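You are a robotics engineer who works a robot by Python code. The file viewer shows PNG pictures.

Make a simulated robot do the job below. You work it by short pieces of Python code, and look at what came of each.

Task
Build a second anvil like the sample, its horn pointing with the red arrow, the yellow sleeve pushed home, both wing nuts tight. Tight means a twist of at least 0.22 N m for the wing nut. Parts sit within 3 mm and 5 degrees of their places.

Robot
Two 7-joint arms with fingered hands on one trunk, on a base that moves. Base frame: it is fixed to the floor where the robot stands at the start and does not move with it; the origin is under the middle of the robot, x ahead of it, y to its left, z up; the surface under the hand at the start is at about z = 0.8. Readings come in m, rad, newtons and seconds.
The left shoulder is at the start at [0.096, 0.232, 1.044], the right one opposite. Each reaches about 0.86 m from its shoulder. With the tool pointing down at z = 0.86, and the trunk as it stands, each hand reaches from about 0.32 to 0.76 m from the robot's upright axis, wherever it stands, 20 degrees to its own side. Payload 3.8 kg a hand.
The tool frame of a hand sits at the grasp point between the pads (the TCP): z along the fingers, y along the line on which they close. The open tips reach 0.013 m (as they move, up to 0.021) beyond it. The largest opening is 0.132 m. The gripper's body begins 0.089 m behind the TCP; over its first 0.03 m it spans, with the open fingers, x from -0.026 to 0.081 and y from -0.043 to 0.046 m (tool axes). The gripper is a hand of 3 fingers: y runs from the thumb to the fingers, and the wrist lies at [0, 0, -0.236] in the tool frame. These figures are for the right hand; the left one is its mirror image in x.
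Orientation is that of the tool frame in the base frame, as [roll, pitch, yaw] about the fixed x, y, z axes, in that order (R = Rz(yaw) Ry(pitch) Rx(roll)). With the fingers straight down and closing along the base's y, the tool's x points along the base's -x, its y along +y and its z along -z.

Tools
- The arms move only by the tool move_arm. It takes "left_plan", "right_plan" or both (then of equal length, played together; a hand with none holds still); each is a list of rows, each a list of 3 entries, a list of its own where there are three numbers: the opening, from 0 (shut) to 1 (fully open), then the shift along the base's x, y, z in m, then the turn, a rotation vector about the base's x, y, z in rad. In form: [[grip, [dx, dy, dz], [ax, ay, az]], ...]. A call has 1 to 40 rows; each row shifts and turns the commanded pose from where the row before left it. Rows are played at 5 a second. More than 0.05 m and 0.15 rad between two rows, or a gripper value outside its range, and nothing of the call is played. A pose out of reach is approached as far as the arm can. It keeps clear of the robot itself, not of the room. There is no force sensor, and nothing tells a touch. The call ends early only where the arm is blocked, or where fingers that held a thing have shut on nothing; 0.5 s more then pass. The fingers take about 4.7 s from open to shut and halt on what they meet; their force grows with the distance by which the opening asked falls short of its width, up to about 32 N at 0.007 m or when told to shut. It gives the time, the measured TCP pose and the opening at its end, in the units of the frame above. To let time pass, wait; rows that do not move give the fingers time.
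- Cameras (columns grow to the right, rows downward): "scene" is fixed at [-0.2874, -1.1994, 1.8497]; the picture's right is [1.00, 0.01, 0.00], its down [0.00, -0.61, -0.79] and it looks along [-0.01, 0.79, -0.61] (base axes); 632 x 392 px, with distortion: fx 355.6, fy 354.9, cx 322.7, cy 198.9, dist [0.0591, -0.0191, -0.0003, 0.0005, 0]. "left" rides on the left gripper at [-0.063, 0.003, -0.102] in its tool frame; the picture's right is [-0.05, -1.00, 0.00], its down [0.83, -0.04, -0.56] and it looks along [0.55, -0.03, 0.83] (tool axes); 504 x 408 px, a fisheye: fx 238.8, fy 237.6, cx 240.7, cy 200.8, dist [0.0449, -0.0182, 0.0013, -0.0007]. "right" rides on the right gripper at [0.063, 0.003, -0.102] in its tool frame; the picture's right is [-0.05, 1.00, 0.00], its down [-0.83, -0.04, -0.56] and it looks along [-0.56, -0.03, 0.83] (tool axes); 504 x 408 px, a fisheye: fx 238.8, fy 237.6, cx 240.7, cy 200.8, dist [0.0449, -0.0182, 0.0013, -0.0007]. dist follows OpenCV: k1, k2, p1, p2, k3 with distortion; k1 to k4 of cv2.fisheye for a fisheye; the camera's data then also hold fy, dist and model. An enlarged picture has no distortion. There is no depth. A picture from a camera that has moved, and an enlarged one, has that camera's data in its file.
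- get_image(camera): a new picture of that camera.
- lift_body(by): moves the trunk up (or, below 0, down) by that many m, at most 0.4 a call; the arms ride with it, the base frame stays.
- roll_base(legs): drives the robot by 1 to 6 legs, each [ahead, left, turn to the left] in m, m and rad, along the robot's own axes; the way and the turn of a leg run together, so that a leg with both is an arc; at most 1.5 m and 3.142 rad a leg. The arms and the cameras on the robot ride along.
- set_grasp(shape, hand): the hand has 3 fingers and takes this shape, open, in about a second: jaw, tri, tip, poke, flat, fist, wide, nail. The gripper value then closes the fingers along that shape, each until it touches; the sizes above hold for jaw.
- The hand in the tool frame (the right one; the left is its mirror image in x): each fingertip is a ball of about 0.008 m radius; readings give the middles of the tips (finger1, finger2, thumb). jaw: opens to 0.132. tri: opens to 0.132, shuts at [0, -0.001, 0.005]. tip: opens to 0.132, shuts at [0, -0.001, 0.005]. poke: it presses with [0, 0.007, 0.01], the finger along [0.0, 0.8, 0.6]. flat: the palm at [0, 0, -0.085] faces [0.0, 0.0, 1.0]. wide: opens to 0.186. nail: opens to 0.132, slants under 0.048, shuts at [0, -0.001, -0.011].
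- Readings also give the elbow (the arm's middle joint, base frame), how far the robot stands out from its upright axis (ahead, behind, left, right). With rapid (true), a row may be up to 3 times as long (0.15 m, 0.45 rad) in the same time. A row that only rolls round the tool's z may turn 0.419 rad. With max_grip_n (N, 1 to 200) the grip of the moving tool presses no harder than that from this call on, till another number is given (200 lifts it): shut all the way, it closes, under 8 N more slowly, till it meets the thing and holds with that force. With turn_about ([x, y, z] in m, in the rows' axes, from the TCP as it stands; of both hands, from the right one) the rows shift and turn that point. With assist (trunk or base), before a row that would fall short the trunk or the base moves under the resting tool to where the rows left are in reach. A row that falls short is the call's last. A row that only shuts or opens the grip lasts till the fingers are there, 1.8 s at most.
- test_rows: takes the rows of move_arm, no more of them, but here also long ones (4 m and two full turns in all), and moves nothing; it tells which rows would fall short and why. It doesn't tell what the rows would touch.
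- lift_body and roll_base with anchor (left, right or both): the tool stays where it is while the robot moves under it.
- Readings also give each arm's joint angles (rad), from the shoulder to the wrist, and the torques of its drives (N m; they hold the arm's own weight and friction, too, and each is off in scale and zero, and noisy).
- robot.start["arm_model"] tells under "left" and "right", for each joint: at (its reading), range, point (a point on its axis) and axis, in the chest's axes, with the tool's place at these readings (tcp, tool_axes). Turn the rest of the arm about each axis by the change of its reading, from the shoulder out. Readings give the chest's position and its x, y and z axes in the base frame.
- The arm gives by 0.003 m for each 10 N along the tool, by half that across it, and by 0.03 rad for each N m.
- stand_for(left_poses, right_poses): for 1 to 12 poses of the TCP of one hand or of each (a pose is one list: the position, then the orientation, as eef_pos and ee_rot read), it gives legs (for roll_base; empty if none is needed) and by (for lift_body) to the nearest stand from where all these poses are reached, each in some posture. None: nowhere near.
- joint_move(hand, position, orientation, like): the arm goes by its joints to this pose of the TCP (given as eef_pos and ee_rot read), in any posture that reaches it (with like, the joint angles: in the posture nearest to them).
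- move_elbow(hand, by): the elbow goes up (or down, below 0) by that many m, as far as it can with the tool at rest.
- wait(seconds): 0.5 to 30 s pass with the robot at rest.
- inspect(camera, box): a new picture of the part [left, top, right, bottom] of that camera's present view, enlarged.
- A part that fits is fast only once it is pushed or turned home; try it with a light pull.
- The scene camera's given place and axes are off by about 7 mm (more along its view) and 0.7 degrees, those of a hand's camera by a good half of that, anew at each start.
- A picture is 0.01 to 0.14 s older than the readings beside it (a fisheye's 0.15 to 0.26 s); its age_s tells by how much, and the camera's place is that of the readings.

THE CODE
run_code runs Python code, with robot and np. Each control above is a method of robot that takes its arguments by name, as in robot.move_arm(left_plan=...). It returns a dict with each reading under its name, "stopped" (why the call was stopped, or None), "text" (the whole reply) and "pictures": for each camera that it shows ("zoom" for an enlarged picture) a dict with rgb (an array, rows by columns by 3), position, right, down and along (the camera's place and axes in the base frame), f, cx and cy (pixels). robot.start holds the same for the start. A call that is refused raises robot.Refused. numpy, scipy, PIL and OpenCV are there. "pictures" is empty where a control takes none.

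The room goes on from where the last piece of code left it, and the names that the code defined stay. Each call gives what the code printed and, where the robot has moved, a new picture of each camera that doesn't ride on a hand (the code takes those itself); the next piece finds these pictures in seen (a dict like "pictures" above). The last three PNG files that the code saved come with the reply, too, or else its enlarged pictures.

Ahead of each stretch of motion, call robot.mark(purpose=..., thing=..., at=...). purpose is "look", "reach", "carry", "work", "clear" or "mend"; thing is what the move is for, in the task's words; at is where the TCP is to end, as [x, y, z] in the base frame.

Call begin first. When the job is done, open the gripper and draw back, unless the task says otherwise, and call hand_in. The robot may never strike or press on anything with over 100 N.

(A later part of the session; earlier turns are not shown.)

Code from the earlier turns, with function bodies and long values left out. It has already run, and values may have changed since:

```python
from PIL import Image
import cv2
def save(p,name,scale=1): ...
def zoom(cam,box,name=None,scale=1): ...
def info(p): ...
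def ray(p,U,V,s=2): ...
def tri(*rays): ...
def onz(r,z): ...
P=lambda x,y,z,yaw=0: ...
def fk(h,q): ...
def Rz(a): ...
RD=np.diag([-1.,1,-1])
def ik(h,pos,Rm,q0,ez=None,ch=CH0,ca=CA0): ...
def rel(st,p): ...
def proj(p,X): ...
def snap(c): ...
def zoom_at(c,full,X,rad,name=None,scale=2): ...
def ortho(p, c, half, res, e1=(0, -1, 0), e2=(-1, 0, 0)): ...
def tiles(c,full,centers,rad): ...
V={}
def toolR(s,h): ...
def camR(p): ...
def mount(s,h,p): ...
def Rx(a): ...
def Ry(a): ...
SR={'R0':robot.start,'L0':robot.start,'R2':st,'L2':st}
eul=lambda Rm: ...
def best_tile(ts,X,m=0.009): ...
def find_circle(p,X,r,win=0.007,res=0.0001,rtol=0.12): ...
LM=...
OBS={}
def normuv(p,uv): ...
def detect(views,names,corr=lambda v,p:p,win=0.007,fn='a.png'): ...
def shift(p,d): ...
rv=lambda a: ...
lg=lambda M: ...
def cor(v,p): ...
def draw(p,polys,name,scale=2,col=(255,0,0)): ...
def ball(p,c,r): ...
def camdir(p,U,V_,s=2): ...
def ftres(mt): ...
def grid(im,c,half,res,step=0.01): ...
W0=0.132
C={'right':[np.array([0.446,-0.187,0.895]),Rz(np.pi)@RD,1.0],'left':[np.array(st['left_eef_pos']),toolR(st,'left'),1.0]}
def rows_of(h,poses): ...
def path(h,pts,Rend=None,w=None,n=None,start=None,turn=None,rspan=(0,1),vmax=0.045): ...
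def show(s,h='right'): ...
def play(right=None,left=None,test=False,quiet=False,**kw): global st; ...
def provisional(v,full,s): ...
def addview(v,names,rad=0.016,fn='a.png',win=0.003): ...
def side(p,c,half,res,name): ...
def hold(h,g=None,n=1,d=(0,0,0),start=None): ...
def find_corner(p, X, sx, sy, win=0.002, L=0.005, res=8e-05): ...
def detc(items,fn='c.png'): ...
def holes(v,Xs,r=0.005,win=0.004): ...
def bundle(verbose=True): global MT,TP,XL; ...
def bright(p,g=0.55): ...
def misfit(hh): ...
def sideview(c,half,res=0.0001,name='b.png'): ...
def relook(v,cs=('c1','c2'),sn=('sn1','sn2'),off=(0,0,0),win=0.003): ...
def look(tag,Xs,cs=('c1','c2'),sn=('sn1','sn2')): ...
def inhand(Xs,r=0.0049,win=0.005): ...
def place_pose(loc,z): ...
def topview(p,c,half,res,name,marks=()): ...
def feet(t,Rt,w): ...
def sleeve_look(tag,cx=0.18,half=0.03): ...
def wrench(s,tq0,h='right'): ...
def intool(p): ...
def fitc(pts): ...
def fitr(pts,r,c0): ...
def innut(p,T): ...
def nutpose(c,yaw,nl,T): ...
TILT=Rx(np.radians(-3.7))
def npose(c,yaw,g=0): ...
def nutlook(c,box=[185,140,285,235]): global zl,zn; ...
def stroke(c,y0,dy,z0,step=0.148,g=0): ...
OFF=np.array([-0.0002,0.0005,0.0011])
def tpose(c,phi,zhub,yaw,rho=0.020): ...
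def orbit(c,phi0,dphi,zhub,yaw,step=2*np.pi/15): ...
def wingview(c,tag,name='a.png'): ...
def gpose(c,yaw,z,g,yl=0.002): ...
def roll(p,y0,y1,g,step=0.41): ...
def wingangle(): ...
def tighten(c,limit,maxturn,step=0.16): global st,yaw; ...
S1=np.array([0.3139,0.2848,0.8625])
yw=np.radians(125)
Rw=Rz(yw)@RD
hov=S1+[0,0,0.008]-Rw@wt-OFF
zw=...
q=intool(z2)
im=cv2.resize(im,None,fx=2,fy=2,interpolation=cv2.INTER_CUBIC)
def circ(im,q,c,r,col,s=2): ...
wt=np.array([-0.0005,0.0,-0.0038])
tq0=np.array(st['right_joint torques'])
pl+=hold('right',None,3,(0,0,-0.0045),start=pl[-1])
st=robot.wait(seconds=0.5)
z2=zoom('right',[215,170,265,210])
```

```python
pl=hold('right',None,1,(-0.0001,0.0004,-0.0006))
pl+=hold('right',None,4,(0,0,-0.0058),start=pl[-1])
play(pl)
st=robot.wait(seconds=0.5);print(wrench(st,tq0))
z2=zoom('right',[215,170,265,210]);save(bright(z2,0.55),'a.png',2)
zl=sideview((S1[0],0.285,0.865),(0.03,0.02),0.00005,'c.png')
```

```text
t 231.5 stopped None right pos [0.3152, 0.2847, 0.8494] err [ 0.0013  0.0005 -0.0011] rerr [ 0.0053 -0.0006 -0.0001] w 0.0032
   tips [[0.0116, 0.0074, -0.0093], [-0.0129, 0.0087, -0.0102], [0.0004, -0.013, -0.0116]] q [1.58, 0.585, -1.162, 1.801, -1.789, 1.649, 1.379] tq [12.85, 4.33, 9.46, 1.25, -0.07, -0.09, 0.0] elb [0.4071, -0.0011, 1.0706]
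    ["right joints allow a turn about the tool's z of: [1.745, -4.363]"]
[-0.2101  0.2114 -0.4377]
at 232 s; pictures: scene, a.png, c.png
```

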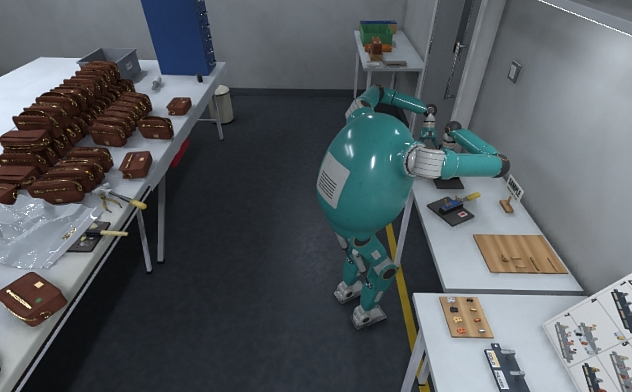

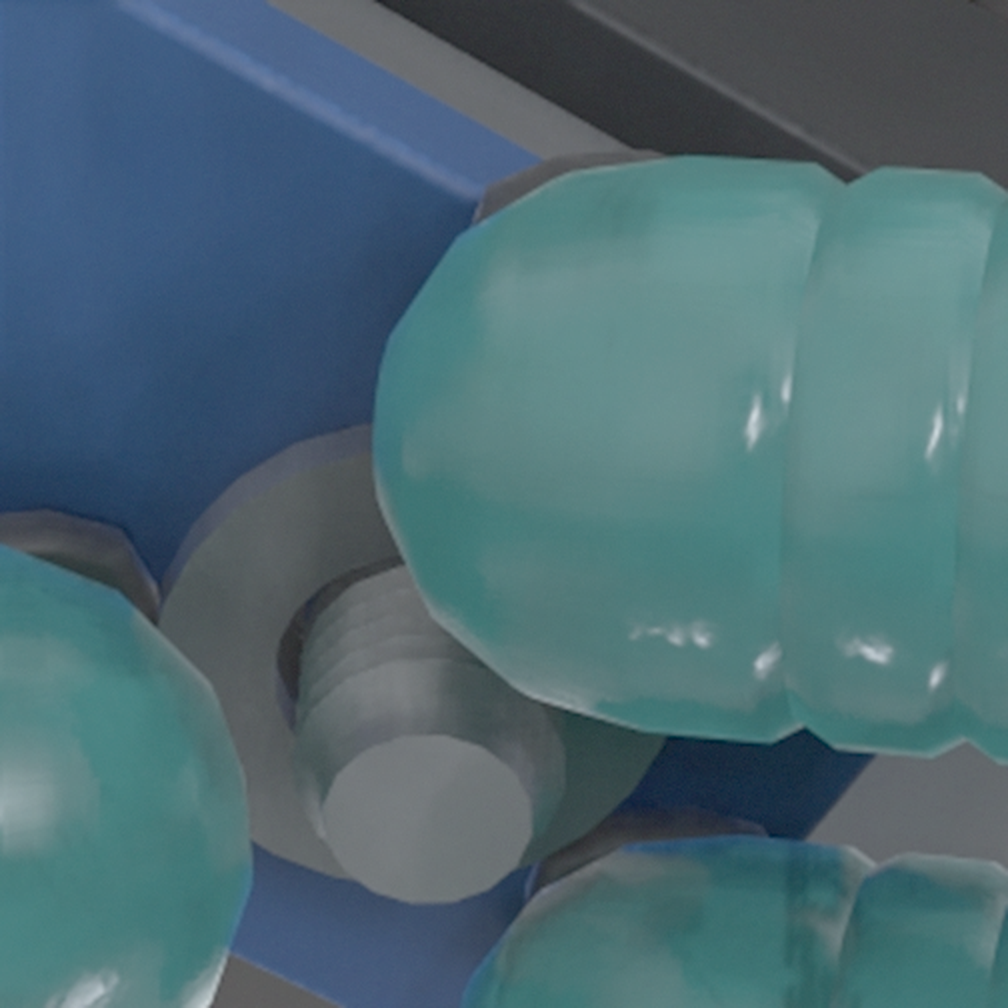

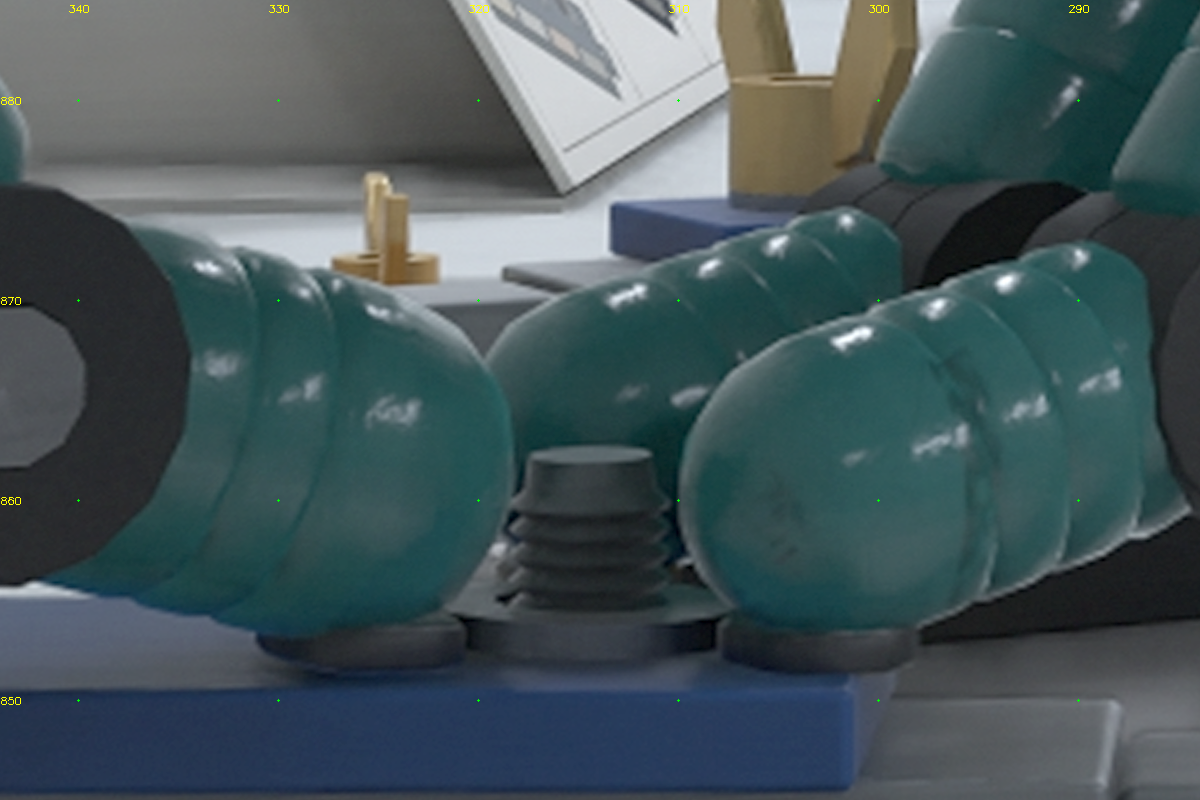

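```python
p0=C['right'][0].copy()
robot.mark(purpose="clear",thing="second washer",at=[float(p0[0]),float(p0[1]),0.912])
pl=hold('right',0.018/W0,1)
pl+=path('right',[(p0[0],p0[1],0.912)],start=pl[-1],n=5)
play(pl)
st=robot.wait(seconds=0.5)
addview('R37',['s1']);OBS.pop(('R37','s1'),None)
save(V['R37'][0],'b.png',2)
zl=sideview((0.347,0.285,0.86),(0.06,0.03),0.0001,'c.png')
```

```text
t 234.3 stopped None right pos [0.3149, 0.285, 0.9132] err [0.001  0.0008 0.0012] rerr [ 0.0053 -0.0006 -0.0001] w 0.0175
   tips [[0.012, 0.0171, -0.011], [-0.0119, 0.0171, -0.0115], [0.0001, -0.0191, -0.0116]] q [1.672, 0.607, -1.084, 1.82, -1.674, 1.737, 1.4] tq [13.18, 5.74, 9.49, 0.81, 0.03, 0.0, 0.0] elb [0.413, 0.0041, 1.1007]
    ["right joints allow a turn about the tool's z of: [1.571, -4.363]"]
R37 s1 [0.3154 0.2822 0.8625] 0.0036
at 235 s; pictures: scene, a.png, b.png, c.png
```

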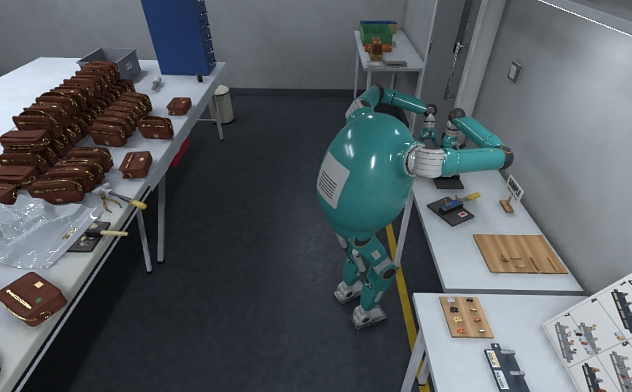

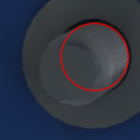

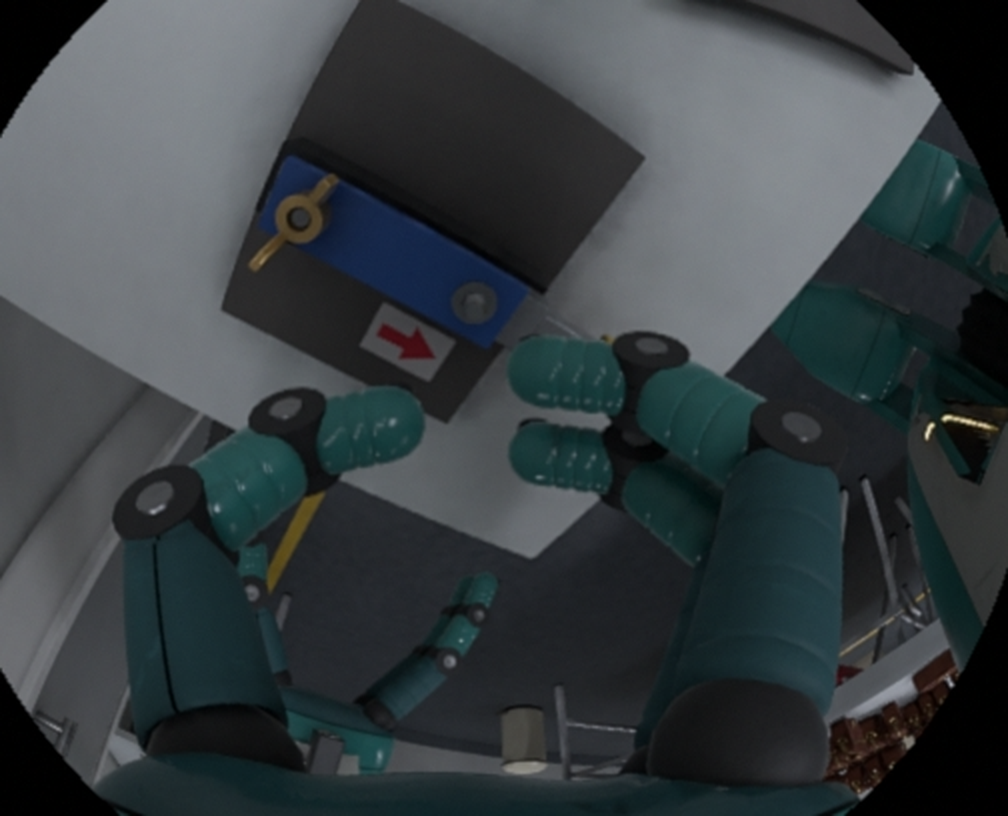

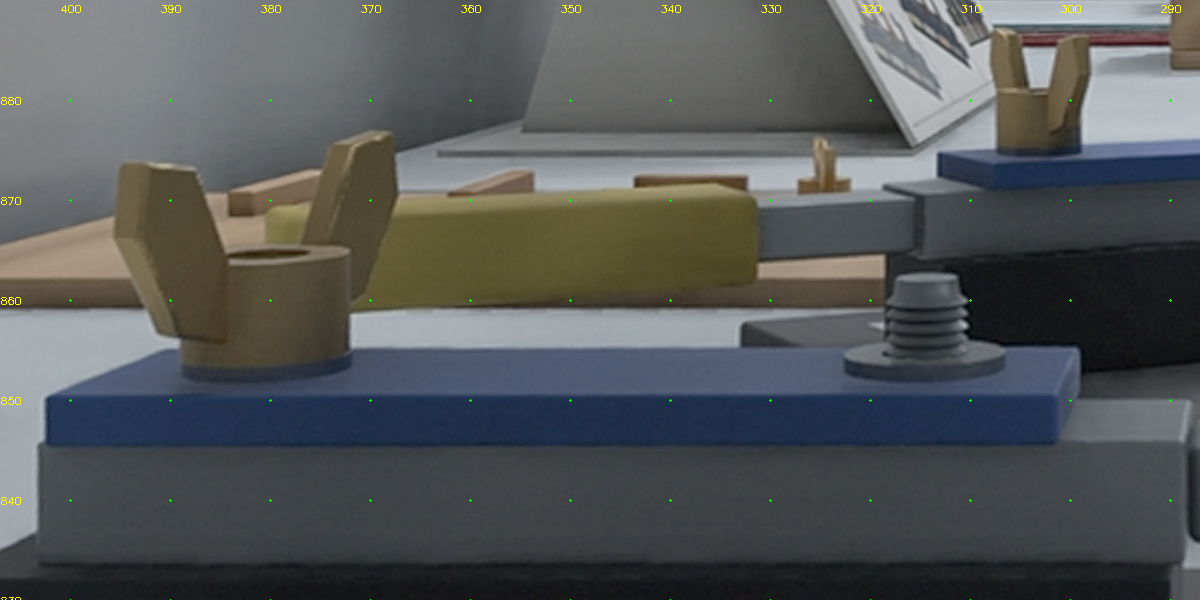

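```python
N1=LM['n1'][0].copy()
for yd in (285,105):
    yn=np.radians(yd);Rn=Rz(yn)@RD
    goal=np.array([N1[0],N1[1],0.852])-Rn@[0,0.00245,0]-OFF
    pl=path('right',[(0.37,0.05,0.918),(0.405,-0.18,0.905),goal+[0,0.004,0.02],goal],turn=yn-yw,rspan=(0.0,0.9),w=0.019,n=24,start=[C['right'][0],C['right'][1],1.0])
    print(yd);play(pl,test=True)
```

```text
285
every row is in reach
right fingertips at the last pose, as now bent (base frame): [[0.429, -0.245, 0.862], [0.436, -0.268, 0.862], [0.398, -0.266, 0.863]]
105
every row is in reach
right fingertips at the last pose, as now bent (base frame): [[0.408, -0.276, 0.862], [0.401, -0.253, 0.862], [0.439, -0.255, 0.863]]
at 235 s; pictures: scene
```

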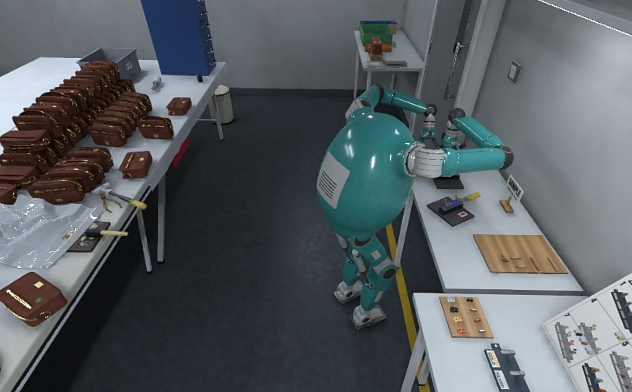

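```python
for v in V:
    if v[0]=='R' and v in SR:
        s=SR[v];R_=toolR(s,'right')@RD.T;y=np.arctan2(R_[1,0],R_[0,0])
        print(v,s['right_eef_pos'],round(np.degrees(y)),s['right_joint angles'],round((s['right_joint angles'][6]+y)%(2*np.pi),2))
```

```text
R0 [0.3179, -0.1929, 1.1293] 0 [0.56, 2.56, 0.709, 1.829, -0.463, 1.737, 2.461] 2.46
Traceback (most recent call last):
  File "code104", line 4, in <module>
    print(v,s['right_eef_pos'],round(np.degrees(y)),s['right_joint angles'],round((s['right_joint angles'][6]+y)%(2*np.pi),2))
                                                    ~^^^^^^^^^^^^^^^^^^^^^^
KeyError: 'right_joint angles'
at 235 s; pictures: none, as the robot has not moved
```

```python
for v in V:
    if v[0]=='R' and v in SR and 'right_joint angles' in SR[v]:
        s=SR[v];R_=toolR(s,'right')@RD.T;y=np.arctan2(R_[1,0],R_[0,0])
        print(v,s['right_eef_pos'],round(np.degrees(y)),s['right_joint angles'],round((s['right_joint angles'][6]+y)%(2*np.pi),2))
```

```text
R0 [0.3179, -0.1929, 1.1293] 0 [0.56, 2.56, 0.709, 1.829, -0.463, 1.737, 2.461] 2.46
R2 [0.3117, 0.0645, 1.2292] 27 [0.192, 2.559, 0.82, 1.772, -0.517, 1.705, 2.421] 2.89
R3 [0.4465, -0.1866, 0.8951] 180 [-0.019, 1.358, 0.504, 2.066, -1.679, 1.794, -0.705] 2.44
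R4 [0.4449, -0.1831, 0.8523] -179 [-0.061, 1.377, 0.386, 2.068, -1.728, 1.644, -0.702] 2.45
R5 [0.3482, 0.2853, 0.8916] -180 [1.662, 0.641, -1.127, 1.74, -1.691, 1.677, 0.325] 3.47
R6 [0.3459, 0.2874, 0.8816] -180 [1.648, 0.63, -1.14, 1.731, -1.712, 1.662, 0.321] 3.47
R7 [0.3473, 0.2844, 0.8764] -180 [1.639, 0.635, -1.145, 1.742, -1.717, 1.655, 0.325] 3.47
R8 [0.4967, -0.1442, 0.8461] 179 [0.967, 1.822, -0.965, 1.93, -1.454, 1.161, -0.648] 2.47
R9 [0.4979, -0.1426, 0.8205] 179 [0.939, 1.78, -0.983, 1.918, -1.501, 1.126, -0.63] 2.49
Rx [0.4841, -0.2549, 0.8488] 139 [0.925, 2.063, -1.187, 1.868, -1.229, 0.941, -0.333] 2.08
R10 [0.3053, 0.2823, 0.8823] 179 [1.641, 0.599, -1.138, 1.841, -1.716, 1.686, 0.487] 3.6
R11 [0.4809, -0.2524, 0.8462] 139 [0.836, 2.066, -1.112, 1.878, -1.222, 0.918, -0.325] 2.09
R12 [0.4846, -0.2547, 0.8227] 139 [0.81, 2.016, -1.124, 1.848, -1.255, 0.883, -0.316] 2.1
R13 [0.3391, 0.2842, 0.8762] -180 [1.604, 0.613, -1.105, 1.756, -1.747, 1.693, 0.339] 3.49
R14 [0.3402, 0.2839, 0.8554] -179 [1.58, 0.6, -1.136, 1.742, -1.785, 1.669, 0.325] 3.48
R15 [0.5616, -0.2342, 0.8517] 92 [0.878, 1.808, -0.922, 1.557, -1.319, 1.19, 0.464] 2.07
R16 [0.5038, -0.1564, 0.8467] 95 [0.878, 1.827, -0.887, 1.897, -1.44, 1.157, 0.768] 2.43
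R17 [0.5051, -0.1619, 0.8518] 95 [0.864, 1.85, -0.878, 1.894, -1.417, 1.15, 0.74] 2.4
R18 [0.1299, 0.2857, 0.8486] -180 [1.681, 0.271, -1.304, 2.021, -1.794, 1.653, 0.974] 4.12
R19 [0.1344, 0.285, 0.8475] -179 [1.677, 0.283, -1.306, 2.016, -1.789, 1.653, 0.956] 4.11
R20 [0.1469, 0.2854, 0.8486] -179 [1.676, 0.311, -1.3, 2.014, -1.784, 1.649, 0.927] 4.08
R21 [0.1998, 0.2843, 0.8474] -179 [1.66, 0.429, -1.281, 1.974, -1.77, 1.625, 0.77] 3.92
R22 [0.2139, 0.286, 0.847] -179 [1.656, 0.456, -1.276, 1.958, -1.766, 1.62, 0.728] 3.88
R23 [0.2144, 0.2861, 0.8471] -179 [1.655, 0.459, -1.274, 1.957, -1.763, 1.616, 0.719] 3.87
R24 [0.2122, 0.285, 0.8473] -180 [1.656, 0.452, -1.276, 1.962, -1.768, 1.621, 0.735] 3.88
R25 [0.215, 0.285, 0.8498] -179 [1.653, 0.463, -1.272, 1.955, -1.759, 1.614, 0.712] 3.87
R26 [0.2137, 0.2853, 0.8475] -179 [1.656, 0.454, -1.276, 1.96, -1.768, 1.62, 0.731] 3.88
R27 [0.4104, -0.2169, 0.8364] 90 [0.979, 2.15, -1.297, 2.192, -1.422, 0.824, 0.789] 2.37
R28 [0.4155, -0.2182, 0.8063] 90 [0.935, 2.073, -1.318, 2.154, -1.499, 0.773, 0.845] 2.41
R29 [0.4158, -0.2181, 0.8058] 90 [0.935, 2.072, -1.318, 2.154, -1.503, 0.773, 0.846] 2.41
R30 [0.3798, 0.2857, 0.8629] 90 [1.623, 0.646, -1.148, 1.646, -1.738, 1.632, 1.794] 3.36
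R31 [0.6025, -0.2378, 0.8511] -107 [1.011, 1.784, -1.042, 1.525, -1.436, 1.107, -2.3] 2.11
R32 [0.3807, 0.2827, 0.8812] -4 [1.62, 0.73, -1.134, 1.751, -1.735, 1.548, -2.822] 3.39
R33 [0.3686, 0.2896, 0.8737] 27 [1.532, 0.567, -0.984, 1.653, -1.838, 1.785, 2.896] 3.37
R34 [0.381, 0.2836, 0.9153] 51 [1.649, 0.646, -1.033, 1.653, -1.705, 1.754, 2.48] 3.36
R35 [0.6129, -0.2941, 0.8361] 0 [0.93, 1.667, -0.942, 1.161, -1.304, 1.269, 1.787] 1.78
R36 [0.6136, -0.2946, 0.8049] 0 [0.901, 1.616, -0.956, 1.127, -1.314, 1.216, 1.777] 1.77
R37 [0.3149, 0.285, 0.913] 125 [1.672, 0.607, -1.084, 1.819, -1.674, 1.735, 1.4] 3.58
at 235 s; pictures: none, as the robot has not moved
```

```python
yn=np.radians(285);Rn=Rz(yn)@RD
goal=np.array([N1[0],N1[1],0.852])-Rn@[0,0.00245,0]-OFF
pl=path('right',[(0.37,0.05,0.918),(0.405,-0.18,0.905),goal+[0,0.004,0.02],goal],turn=yn-yw,rspan=(0.05,0.92),w=0.019,n=25,start=[C['right'][0],C['right'][1],1.0])
if play(pl,test=True):
    robot.mark(purpose="reach",thing="second wing nut",at=[float(goal[0]),float(goal[1]),0.822])
    st=robot.set_grasp(shape='jaw',hand='right');C['right'][2]=1.0
    play(pl,max_grip_n=32)
    st=robot.wait(seconds=0.5);show(st)
    addview('R38',['n1'],rad=0.026);OBS.pop(('R38','n1'),None)
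    save(V['R38'][0],'b.png',2)
    z=cor('R38',V['R38'][1][0]);topview(bright(z,0.8),(N1[0],N1[1],N1[2]+0.0108),0.026,0.000065,'c.png')
```

```text
every row is in reach
right fingertips at the last pose, as now bent (base frame): [[0.43, -0.245, 0.862], [0.436, -0.268, 0.862], [0.398, -0.266, 0.863]]
Traceback (most recent call last):
  File "code106", line 7, in <module>
    play(pl,max_grip_n=32)
    ~~~~^^^^^^^^^^^^^^^^^^
  File "code19", line 29, in play
    st=robot.move_arm(**a,**kw)
Refused: row 9 steps farther than a row can; nothing moved
at 236 s; pictures: scene
```

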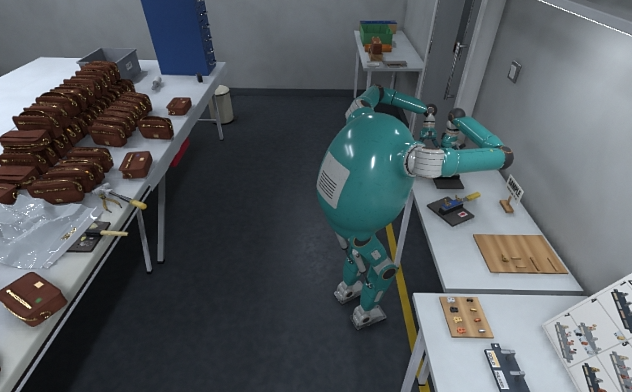

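```python
pl=path('right',[(0.37,0.05,0.918),(0.405,-0.18,0.905),goal+[0,0.004,0.02],goal],turn=yn-yw,rspan=(0.02,0.96),w=0.019);print(len(pl))
if play(pl,test=True):
    play(pl,max_grip_n=32)
    st=robot.wait(seconds=0.5);show(st)
    addview('R38',['n1'],rad=0.026);OBS.pop(('R38','n1'),None)
    save(V['R38'][0],'b.png',2)
    z=cor('R38',V['R38'][1][0]);topview(bright(z,0.8),(N1[0],N1[1],N1[2]+0.0108),0.026,0.000065,'c.png')
```

```text
28
every row is in reach
right fingertips at the last pose, as now bent (base frame): [[0.484, -0.231, 0.846], [0.49, -0.254, 0.846], [0.345, -0.28, 0.847]]
t 242.0 stopped None right pos [0.4174, -0.2605, 0.8515] err [0.0019 0.0015 0.0006] rerr [ 0.0037  0.0016 -0.0026] w 0.0186
   tips [[0.012, 0.0149, 0.0037], [-0.0121, 0.0136, 0.0042], [-0.0003, -0.0144, 0.0023]] q [0.99, 2.231, -1.358, 2.112, -1.276, 0.808, -2.836] tq [2.37, 15.43, 6.53, -0.79, -0.1, -0.1, 0.06] elb [0.2158, -0.355, 1.2898]
    ["right joints allow a turn about the tool's z of: [6.283, -0.175]"]
t 242.5 stopped None right pos [0.4172, -0.2602, 0.8516] err [0.0017 0.0018 0.0007] rerr [ 0.0037  0.0016 -0.0026] w 0.019
   tips [[0.0111, 0.0181, 0.0052], [-0.0124, 0.0172, 0.0054], [0.001, -0.018, 0.0042]] q [0.99, 2.232, -1.358, 2.112, -1.278, 0.808, -2.834] tq [2.73, 15.77, 6.63, -0.87, 0.02, -0.06, -0.01] elb [0.2158, -0.355, 1.2898]
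R38 n1 [ 0.4178 -0.2607  0.8187] 0.00429
at 242 s; pictures: scene, a.png, b.png, c.png
```

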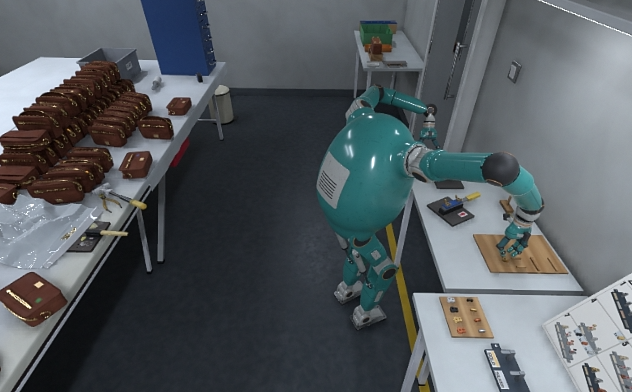

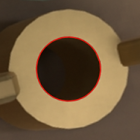

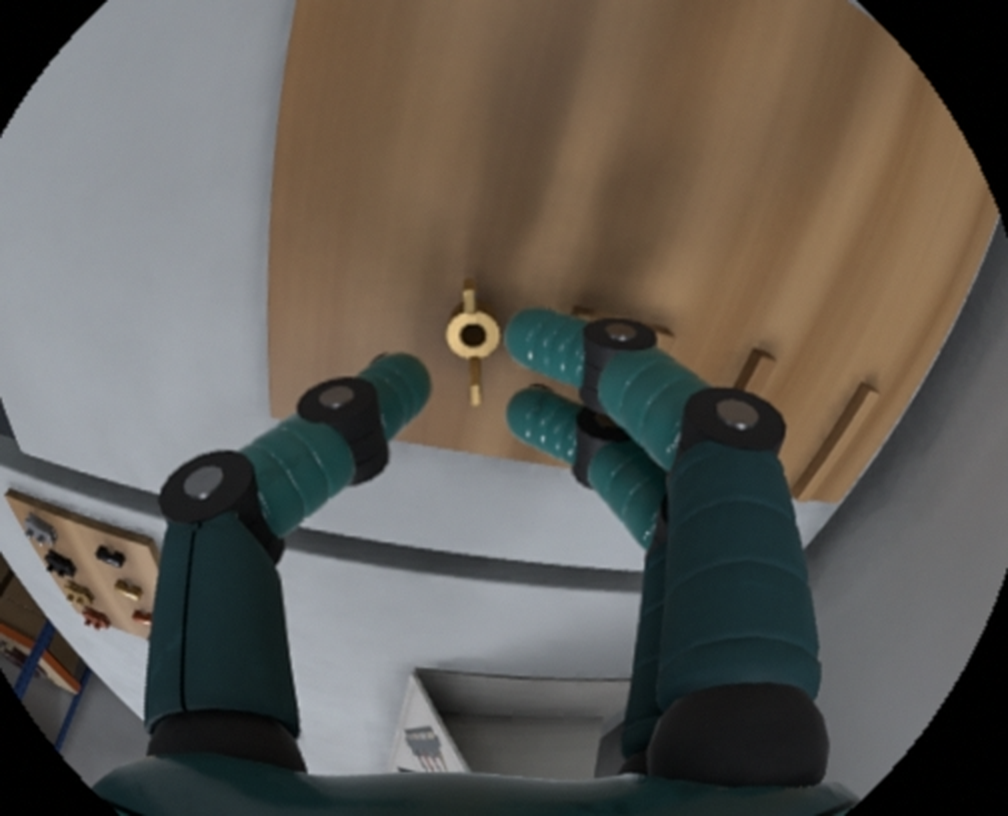

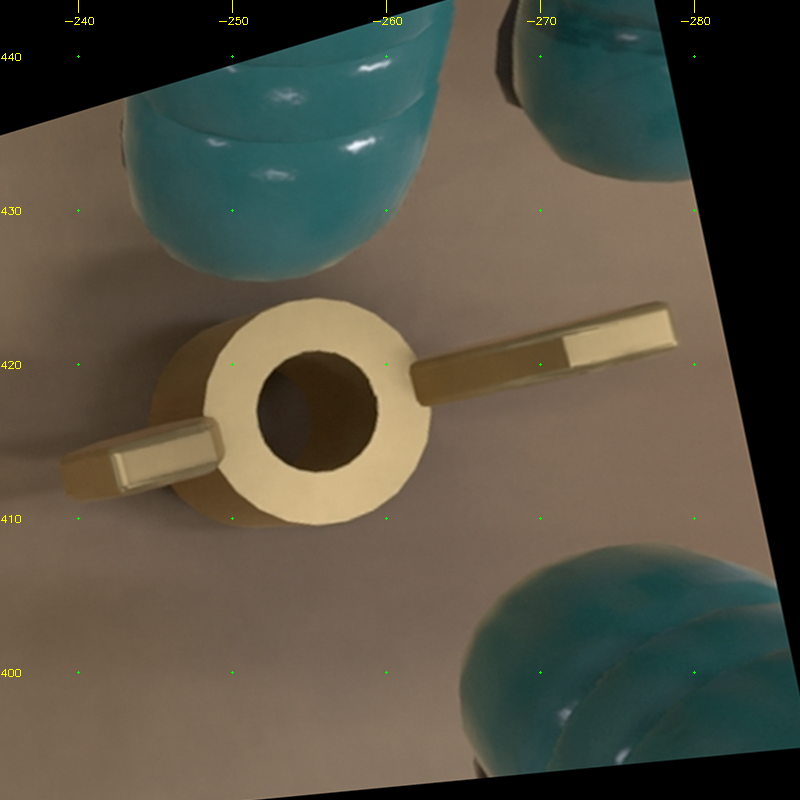

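```python
t,Rt=TP['R38'];Nn=np.array([0.4178,-0.2606,0.8187])
d=Nn-Rn@[0,0.00245,0]-t;d[2]=0;print(d)
g=C['right'][0]+d;g[2]=0.8218
tq0=np.array(st['right_joint torques'])
pl=path('right',[g+[0,0,0.015],g],n=6)
play(pl)
st=robot.wait(seconds=0.5);show(st);print(wrench(st,tq0))
addview('R39',['n1'],rad=0.026);OBS.pop(('R39','n1'),None)
t,Rt=TP['R39'];print(t)
zn=zoom('right',[185,140,285,235]);save(bright(zn,0.8),'b.png',2)
```

```text
[-0.0016 -0.001   0.    ]
t 243.9 stopped None right pos [0.4154, -0.2612, 0.8226] err [0.0015 0.0019 0.0008] rerr [ 0.0032  0.0035 -0.0046] w 0.0191
   tips [[0.0111, 0.0181, 0.0052], [-0.0124, 0.0172, 0.0054], [0.001, -0.018, 0.0042]] q [0.948, 2.171, -1.386, 2.098, -1.342, 0.738, -2.789] tq [2.42, 15.8, 5.82, -0.71, 0.04, -0.01, -0.04] elb [0.2302, -0.3577, 1.2748]
    ["right joints allow a turn about the tool's z of: [5.76, -0.175]"]
t 244.4 stopped None right pos [0.4153, -0.2612, 0.8226] err [0.0014 0.0019 0.0008] rerr [ 0.0032  0.0035 -0.0046] w 0.0191
   tips [[0.0111, 0.0181, 0.0052], [-0.0124, 0.0172, 0.0054], [0.001, -0.018, 0.0042]] q [0.948, 2.171, -1.386, 2.098, -1.342, 0.738, -2.791] tq [2.56, 16.04, 5.94, -0.67, 0.01, -0.07, -0.02] elb [0.2302, -0.3577, 1.2748]
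[-0.0895 -0.0875 -1.0635]
R39 n1 [ 0.4178 -0.2607  0.8187] 0.00429
[ 0.4151 -0.2612  0.8226]
at 244 s; pictures: scene, a.png, b.png
```

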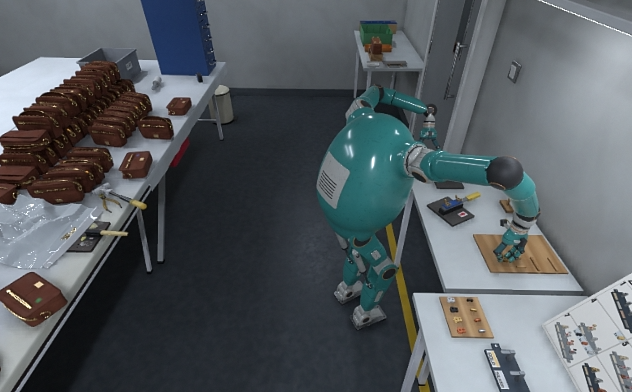

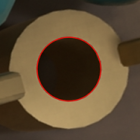

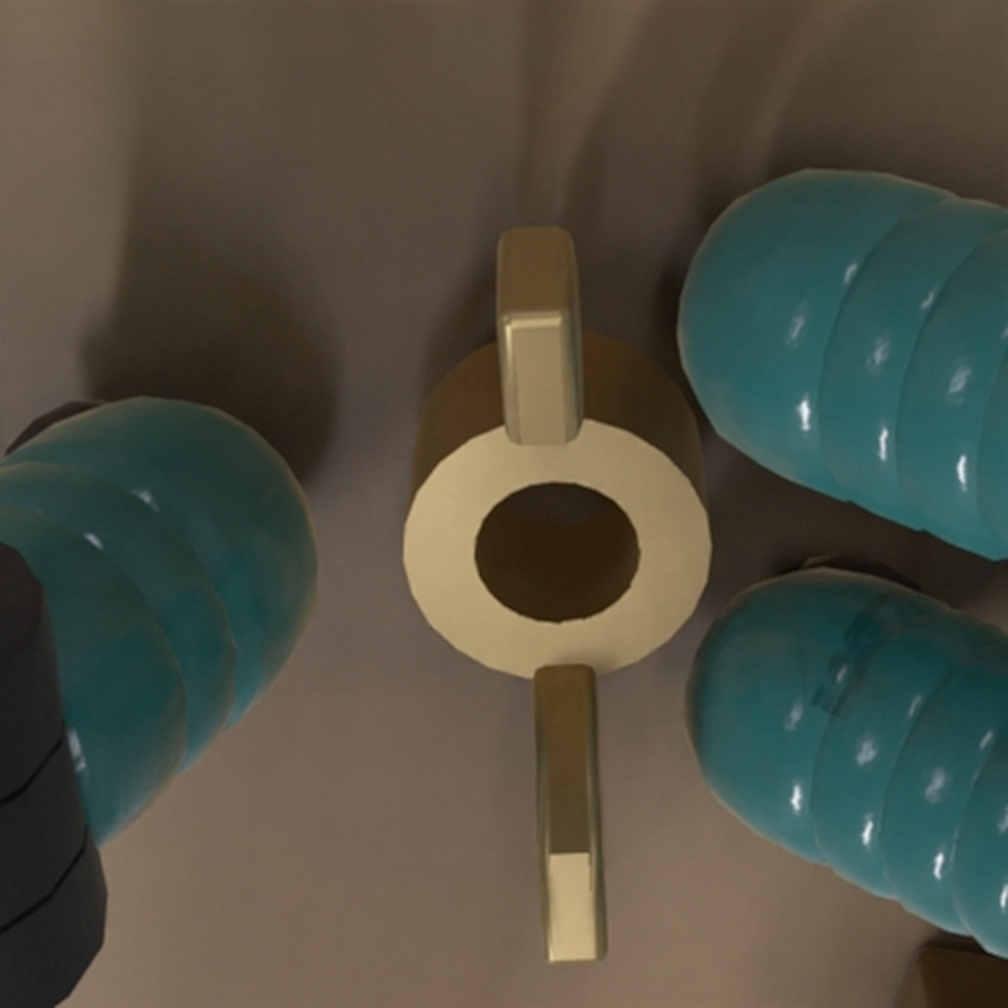

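```python
print(lg(TILT))
pl=hold('right',None,1,(0,0,-0.0012))
pl+=hold('right',0,1,start=pl[-1])
play(pl,max_grip_n=5)
st=robot.wait(seconds=0.5);show(st);print(wrench(st,tq0))
zn=zoom('right',[185,140,285,235]);save(bright(zn,0.8),'b.png',2)
```

```text
[-0.0646  0.      0.    ]
t 245.6 stopped None right pos [0.4152, -0.2614, 0.8223] err [0.0013 0.0017 0.0017] rerr [ 0.0022  0.0033 -0.0066] w 0.0082
   tips [[0.0119, 0.0115, 0.0049], [-0.012, 0.0112, 0.0052], [-0.0001, -0.013, 0.0046]] q [0.948, 2.169, -1.386, 2.096, -1.34, 0.742, -2.791] tq [2.24, 14.61, 5.59, -0.76, -0.17, -0.56, 0.01] elb [0.2302, -0.3577, 1.2748]
    ["right joints allow a turn about the tool's z of: [5.76, -0.175]"]
t 246.1 stopped None right pos [0.4152, -0.2613, 0.8223] err [0.0013 0.0018 0.0017] rerr [ 0.0006  0.0018 -0.0066] w 0.008
   tips [[0.0119, 0.0115, 0.0049], [-0.012, 0.0112, 0.0052], [-0.0001, -0.013, 0.0046]] q [0.948, 2.169, -1.386, 2.096, -1.342, 0.74, -2.791] tq [2.37, 14.86, 5.4, -0.79, -0.12, -0.44, 0.0] elb [0.2302, -0.3577, 1.2748]
[ 1.6011  0.1399 -6.0392]
at 246 s; pictures: scene, b.png
```

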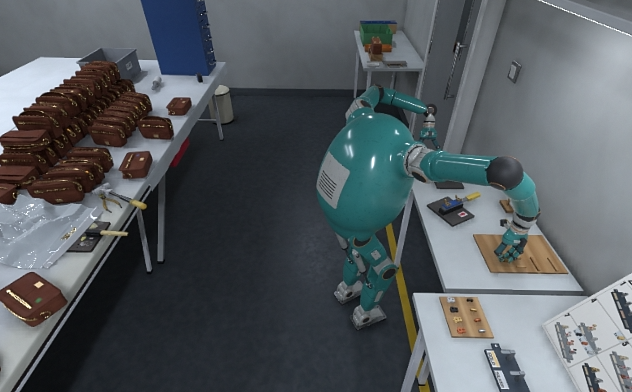

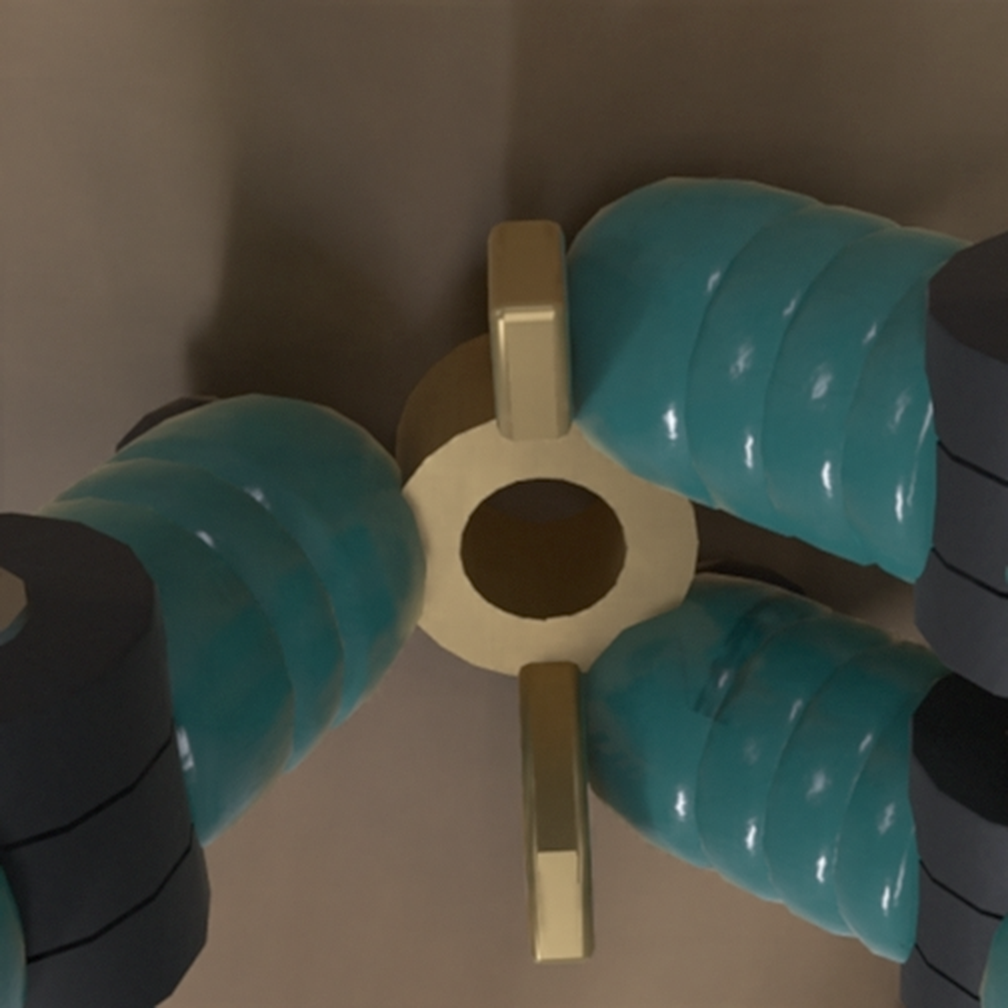

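```python
robot.mark(purpose="carry",thing="second wing nut",at=[0.314,0.283,0.877])
pl=hold('right',None,2,(0,0,0.006))
pl+=hold('right',None,3,(0,0,0.022),start=pl[-1])
play(pl)
st=robot.wait(seconds=0.5);show(st)
zn=zoom('right',[185,140,285,235]);save(bright(zn,0.8),'b.png',2)
```

```text
t 247.5 stopped None right pos [0.4157, -0.2618, 0.8482] err [ 0.0018  0.0013 -0.0004] rerr [ 0.0035  0.0026 -0.0026] w 0.0075
   tips [[0.0119, 0.0115, 0.0049], [-0.012, 0.0112, 0.0052], [-0.0001, -0.013, 0.0046]] q [0.972, 2.232, -1.354, 2.114, -1.276, 0.792, -2.838] tq [2.92, 15.75, 6.31, -0.91, 0.09, 0.02, -0.01] elb [0.2176, -0.3539, 1.2899]
    ["right joints allow a turn about the tool's z of: [6.283, -0.175]"]
t 248.0 stopped None right pos [0.4155, -0.2616, 0.8482] err [ 0.0016  0.0015 -0.0004] rerr [ 0.0035  0.0026 -0.0046] w 0.0075
   tips [[0.0119, 0.0115, 0.0049], [-0.012, 0.0112, 0.0052], [-0.0001, -0.013, 0.0046]] q [0.972, 2.232, -1.354, 2.114, -1.278, 0.792, -2.836] tq [2.23, 14.8, 6.27, -0.96, -0.01, -0.08, -0.01] elb [0.2176, -0.3539, 1.2899]
at 248 s; pictures: scene, b.png
```

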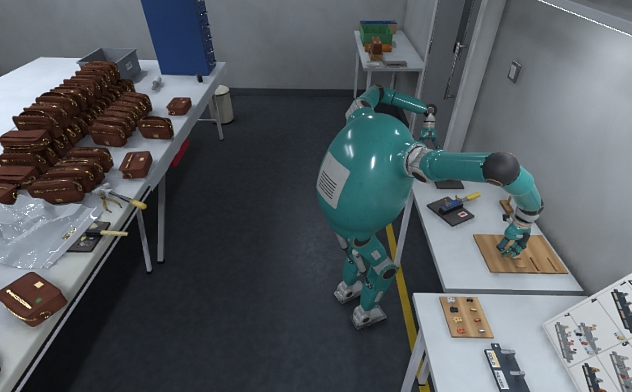

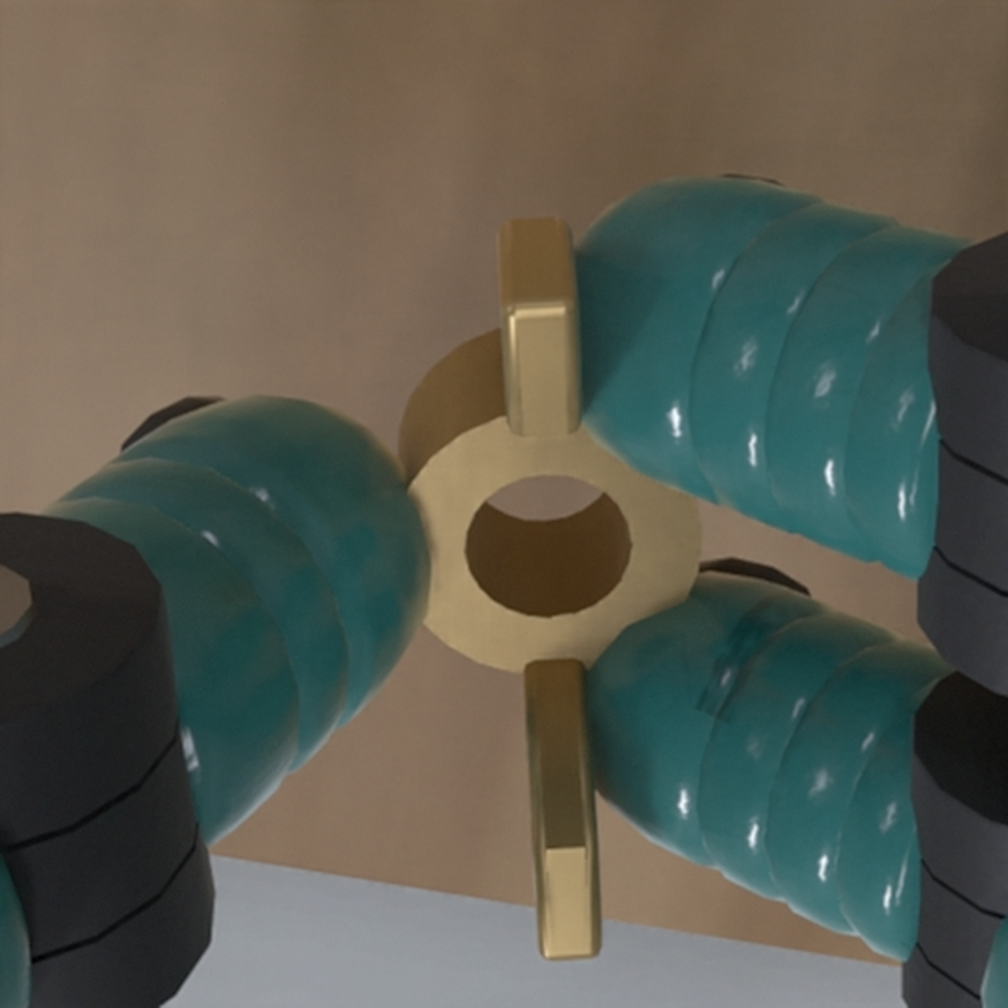

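```python
q=intool(zn)
for zt in (0.003,0.004,0.005):
    a=fitc([onz(ray(q,*u),zt) for u in [(466,545),(632,545),(548,475),(549,617),(487,498),(602,491)]])
    b=fitr([onz(ray(q,*u),zt+0.010) for u in [(544,520),(487,498),(602,491)]],0.00428,a[0][:2])
    w1_,w2_=[onz(ray(q,*u),zt-0.0108) for u in [(536,307),(570,958)]]
    print(zt,a,b[0],(w1_+w2_)/2,w1_-w2_)
nb=np.array([0.0,0.0017,0.014]);TILT=np.eye(3);off=np.array([0.0003,0.0006,0.0009])
S1=np.array([0.3143,0.2850,0.8624])
y0=np.radians(360)
ph,Rh,_=npose(S1+[0,0,0.005],y0);print(ph)
pl=path('right',[(0.41,-0.245,0.885),(0.39,-0.14,0.915),(0.36,0.04,0.922),(0.32,0.24,0.912),ph+[0,-0.003,0.012],ph],turn=y0-yn,rspan=(0.25,0.97),n=28)
ok=play(pl,test=True)
if ok:
    play(pl)
    st=robot.wait(seconds=0.5);show(st)
    nutlook(S1)
```

```text
0.003 (array([0.0006, 0.0024, 0.003 ]), np.float64(0.004282954506237825)) [0.0007 0.002  0.013 ] [ 0.0008  0.0027 -0.0078] [0.0373 0.0004 0.    ]
0.004 (array([0.    , 0.0024, 0.004 ]), np.float64(0.0043249027581512105)) [0.0001 0.0019 0.014 ] [ 0.0001  0.0027 -0.0068] [0.0377 0.0004 0.    ]
0.005 (array([-0.0006,  0.0024,  0.005 ]), np.float64(0.004366851014239739)) [-0.0006  0.0019  0.015 ] [-0.0006  0.0027 -0.0058] [0.0381 0.0004 0.    ]
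[0.314  0.2827 0.8805]
every row is in reach
right fingertips at the last pose, as now bent (base frame): [[0.303, 0.294, 0.876], [0.327, 0.294, 0.876], [0.315, 0.27, 0.877]]
t 253.9 stopped None right pos [0.3144, 0.2836, 0.8803] err [ 0.0004  0.0009 -0.0002] rerr [-0.0016 -0.      0.0006] w 0.0077
   tips [[0.0119, 0.0115, 0.0049], [-0.012, 0.0112, 0.0052], [-0.0001, -0.013, 0.0046]] q [1.634, 0.604, -1.136, 1.815, -1.719, 1.682, -2.712] tq [12.58, 5.56, 9.57, 1.26, -0.04, -0.18, 0.01] elb [0.4144, 0.0043, 1.0877]
    ["right joints allow a turn about the tool's z of: [5.76, -0.175]"]
t 254.4 stopped None right pos [0.3144, 0.2833, 0.8803] err [ 0.0004  0.0006 -0.0002] rerr [0.0006 0.     0.0006] w 0.0077
   tips [[0.0119, 0.0115, 0.0049], [-0.012, 0.0112, 0.0052], [-0.0001, -0.013, 0.0046]] q [1.634, 0.604, -1.136, 1.815, -1.719, 1.682, -2.71] tq [12.75, 5.97, 9.65, 1.2, 0.04, -0.06, 0.0] elb [0.4144, 0.0043, 1.0877]
at 254 s; pictures: scene, b.png, c.png
```

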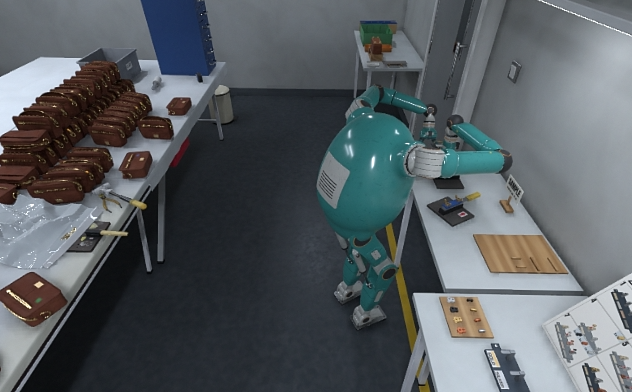

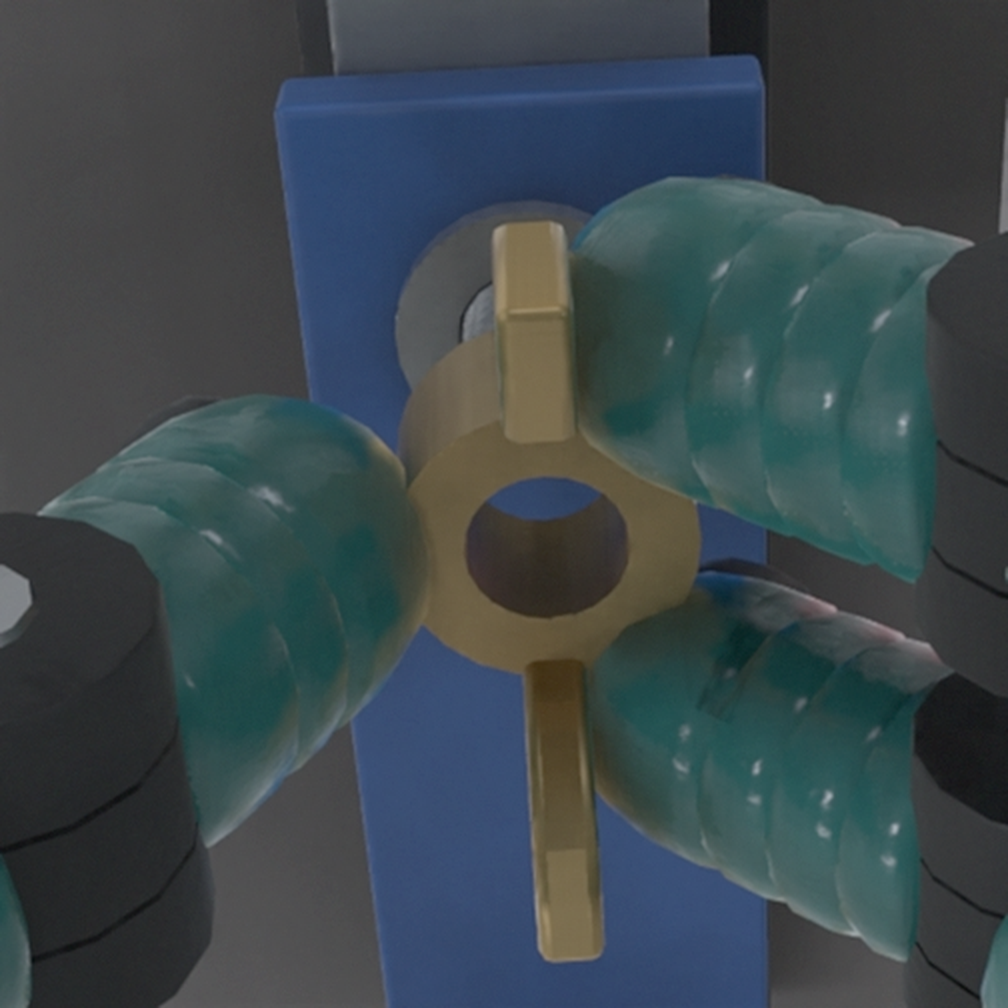

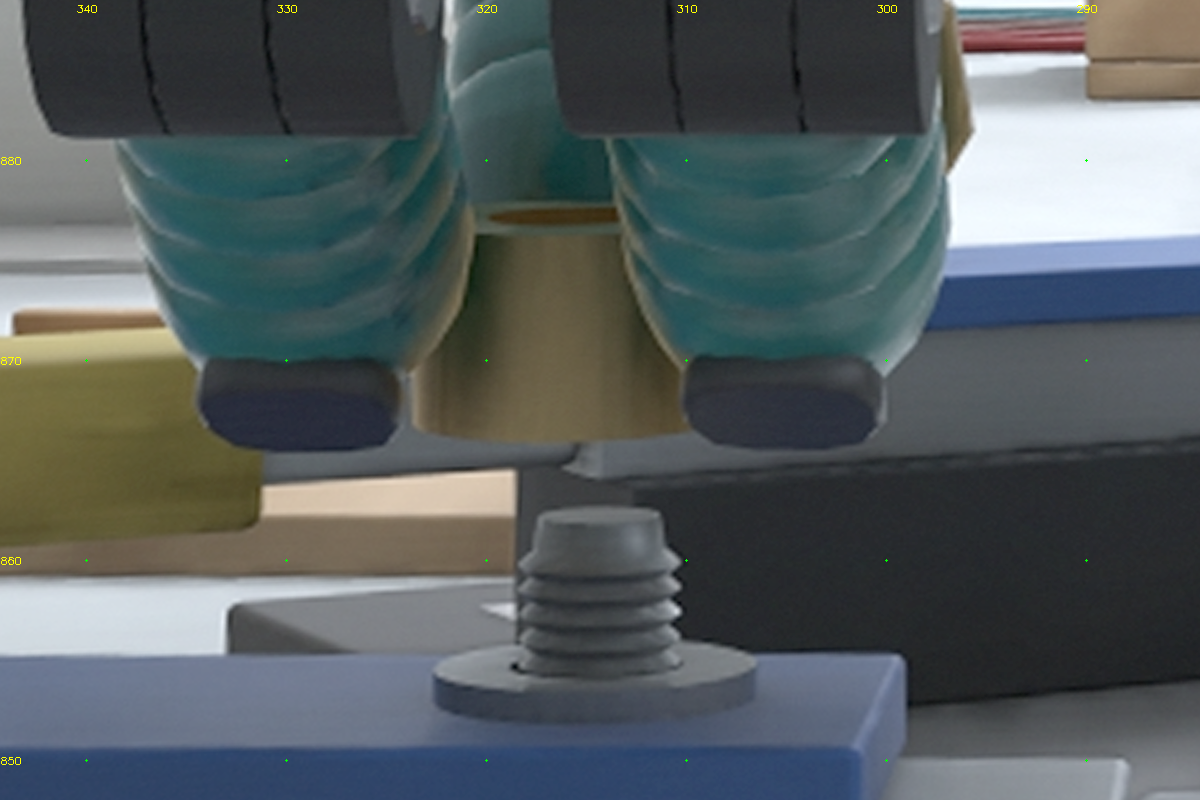

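```python
q=intool(zn)
zt=0.0032
a=fitc([onz(ray(q,*u),zt) for u in [(465,547),(629,546),(547,477),(548,617),(487,499),(602,493)]])
b=fitr([onz(ray(q,*u),zt+0.010) for u in [(544,521),(487,499),(602,493)]],0.00428,a[0][:2])
w1_,w2_=[onz(ray(q,*u),zt-0.0108) for u in [(533,311),(571,961)]]
print(a,b[0],(w1_+w2_)/2,w1_-w2_)
wz=zt+0.0225
wc=fitr([onz(ray(q,*u),wz) for u in [(395,327),(410,385),(425,255),(530,215),(402,288)]],0.008,(0,0));print('washer',wc)
print('stud left',onz(ray(q,464,325),wz))
im=cv2.resize(bright(zn,0.7)['rgb'],None,fx=2,fy=2,interpolation=cv2.INTER_CUBIC)
circ(im,q,wc[0],0.008,(255,0,0));circ(im,q,wc[0]+[0,0,0.0016],0.008,(255,255,0));circ(im,q,wc[0],0.0043,(255,0,0));circ(im,q,b[0],0.008,(0,255,0));circ(im,q,a[0],0.008,(0,255,0))
Image.fromarray(im[150:700,330:760]).resize((860,1100),Image.LANCZOS).save('b.png')
```

```text
(array([0.0005, 0.0023, 0.0032]), np.float64(0.0042437223916464316)) [0.0005 0.002  0.0132] [ 0.0005  0.0027 -0.0076] [0.0374 0.0002 0.    ]
washer (array([0.0013, 0.0012, 0.0257]), array([-0.0176, -0.1551,  0.0617, -0.1501,  0.1223]))
stud left [ 0.0023 -0.0026  0.0257]
at 254 s; pictures: b.png
```

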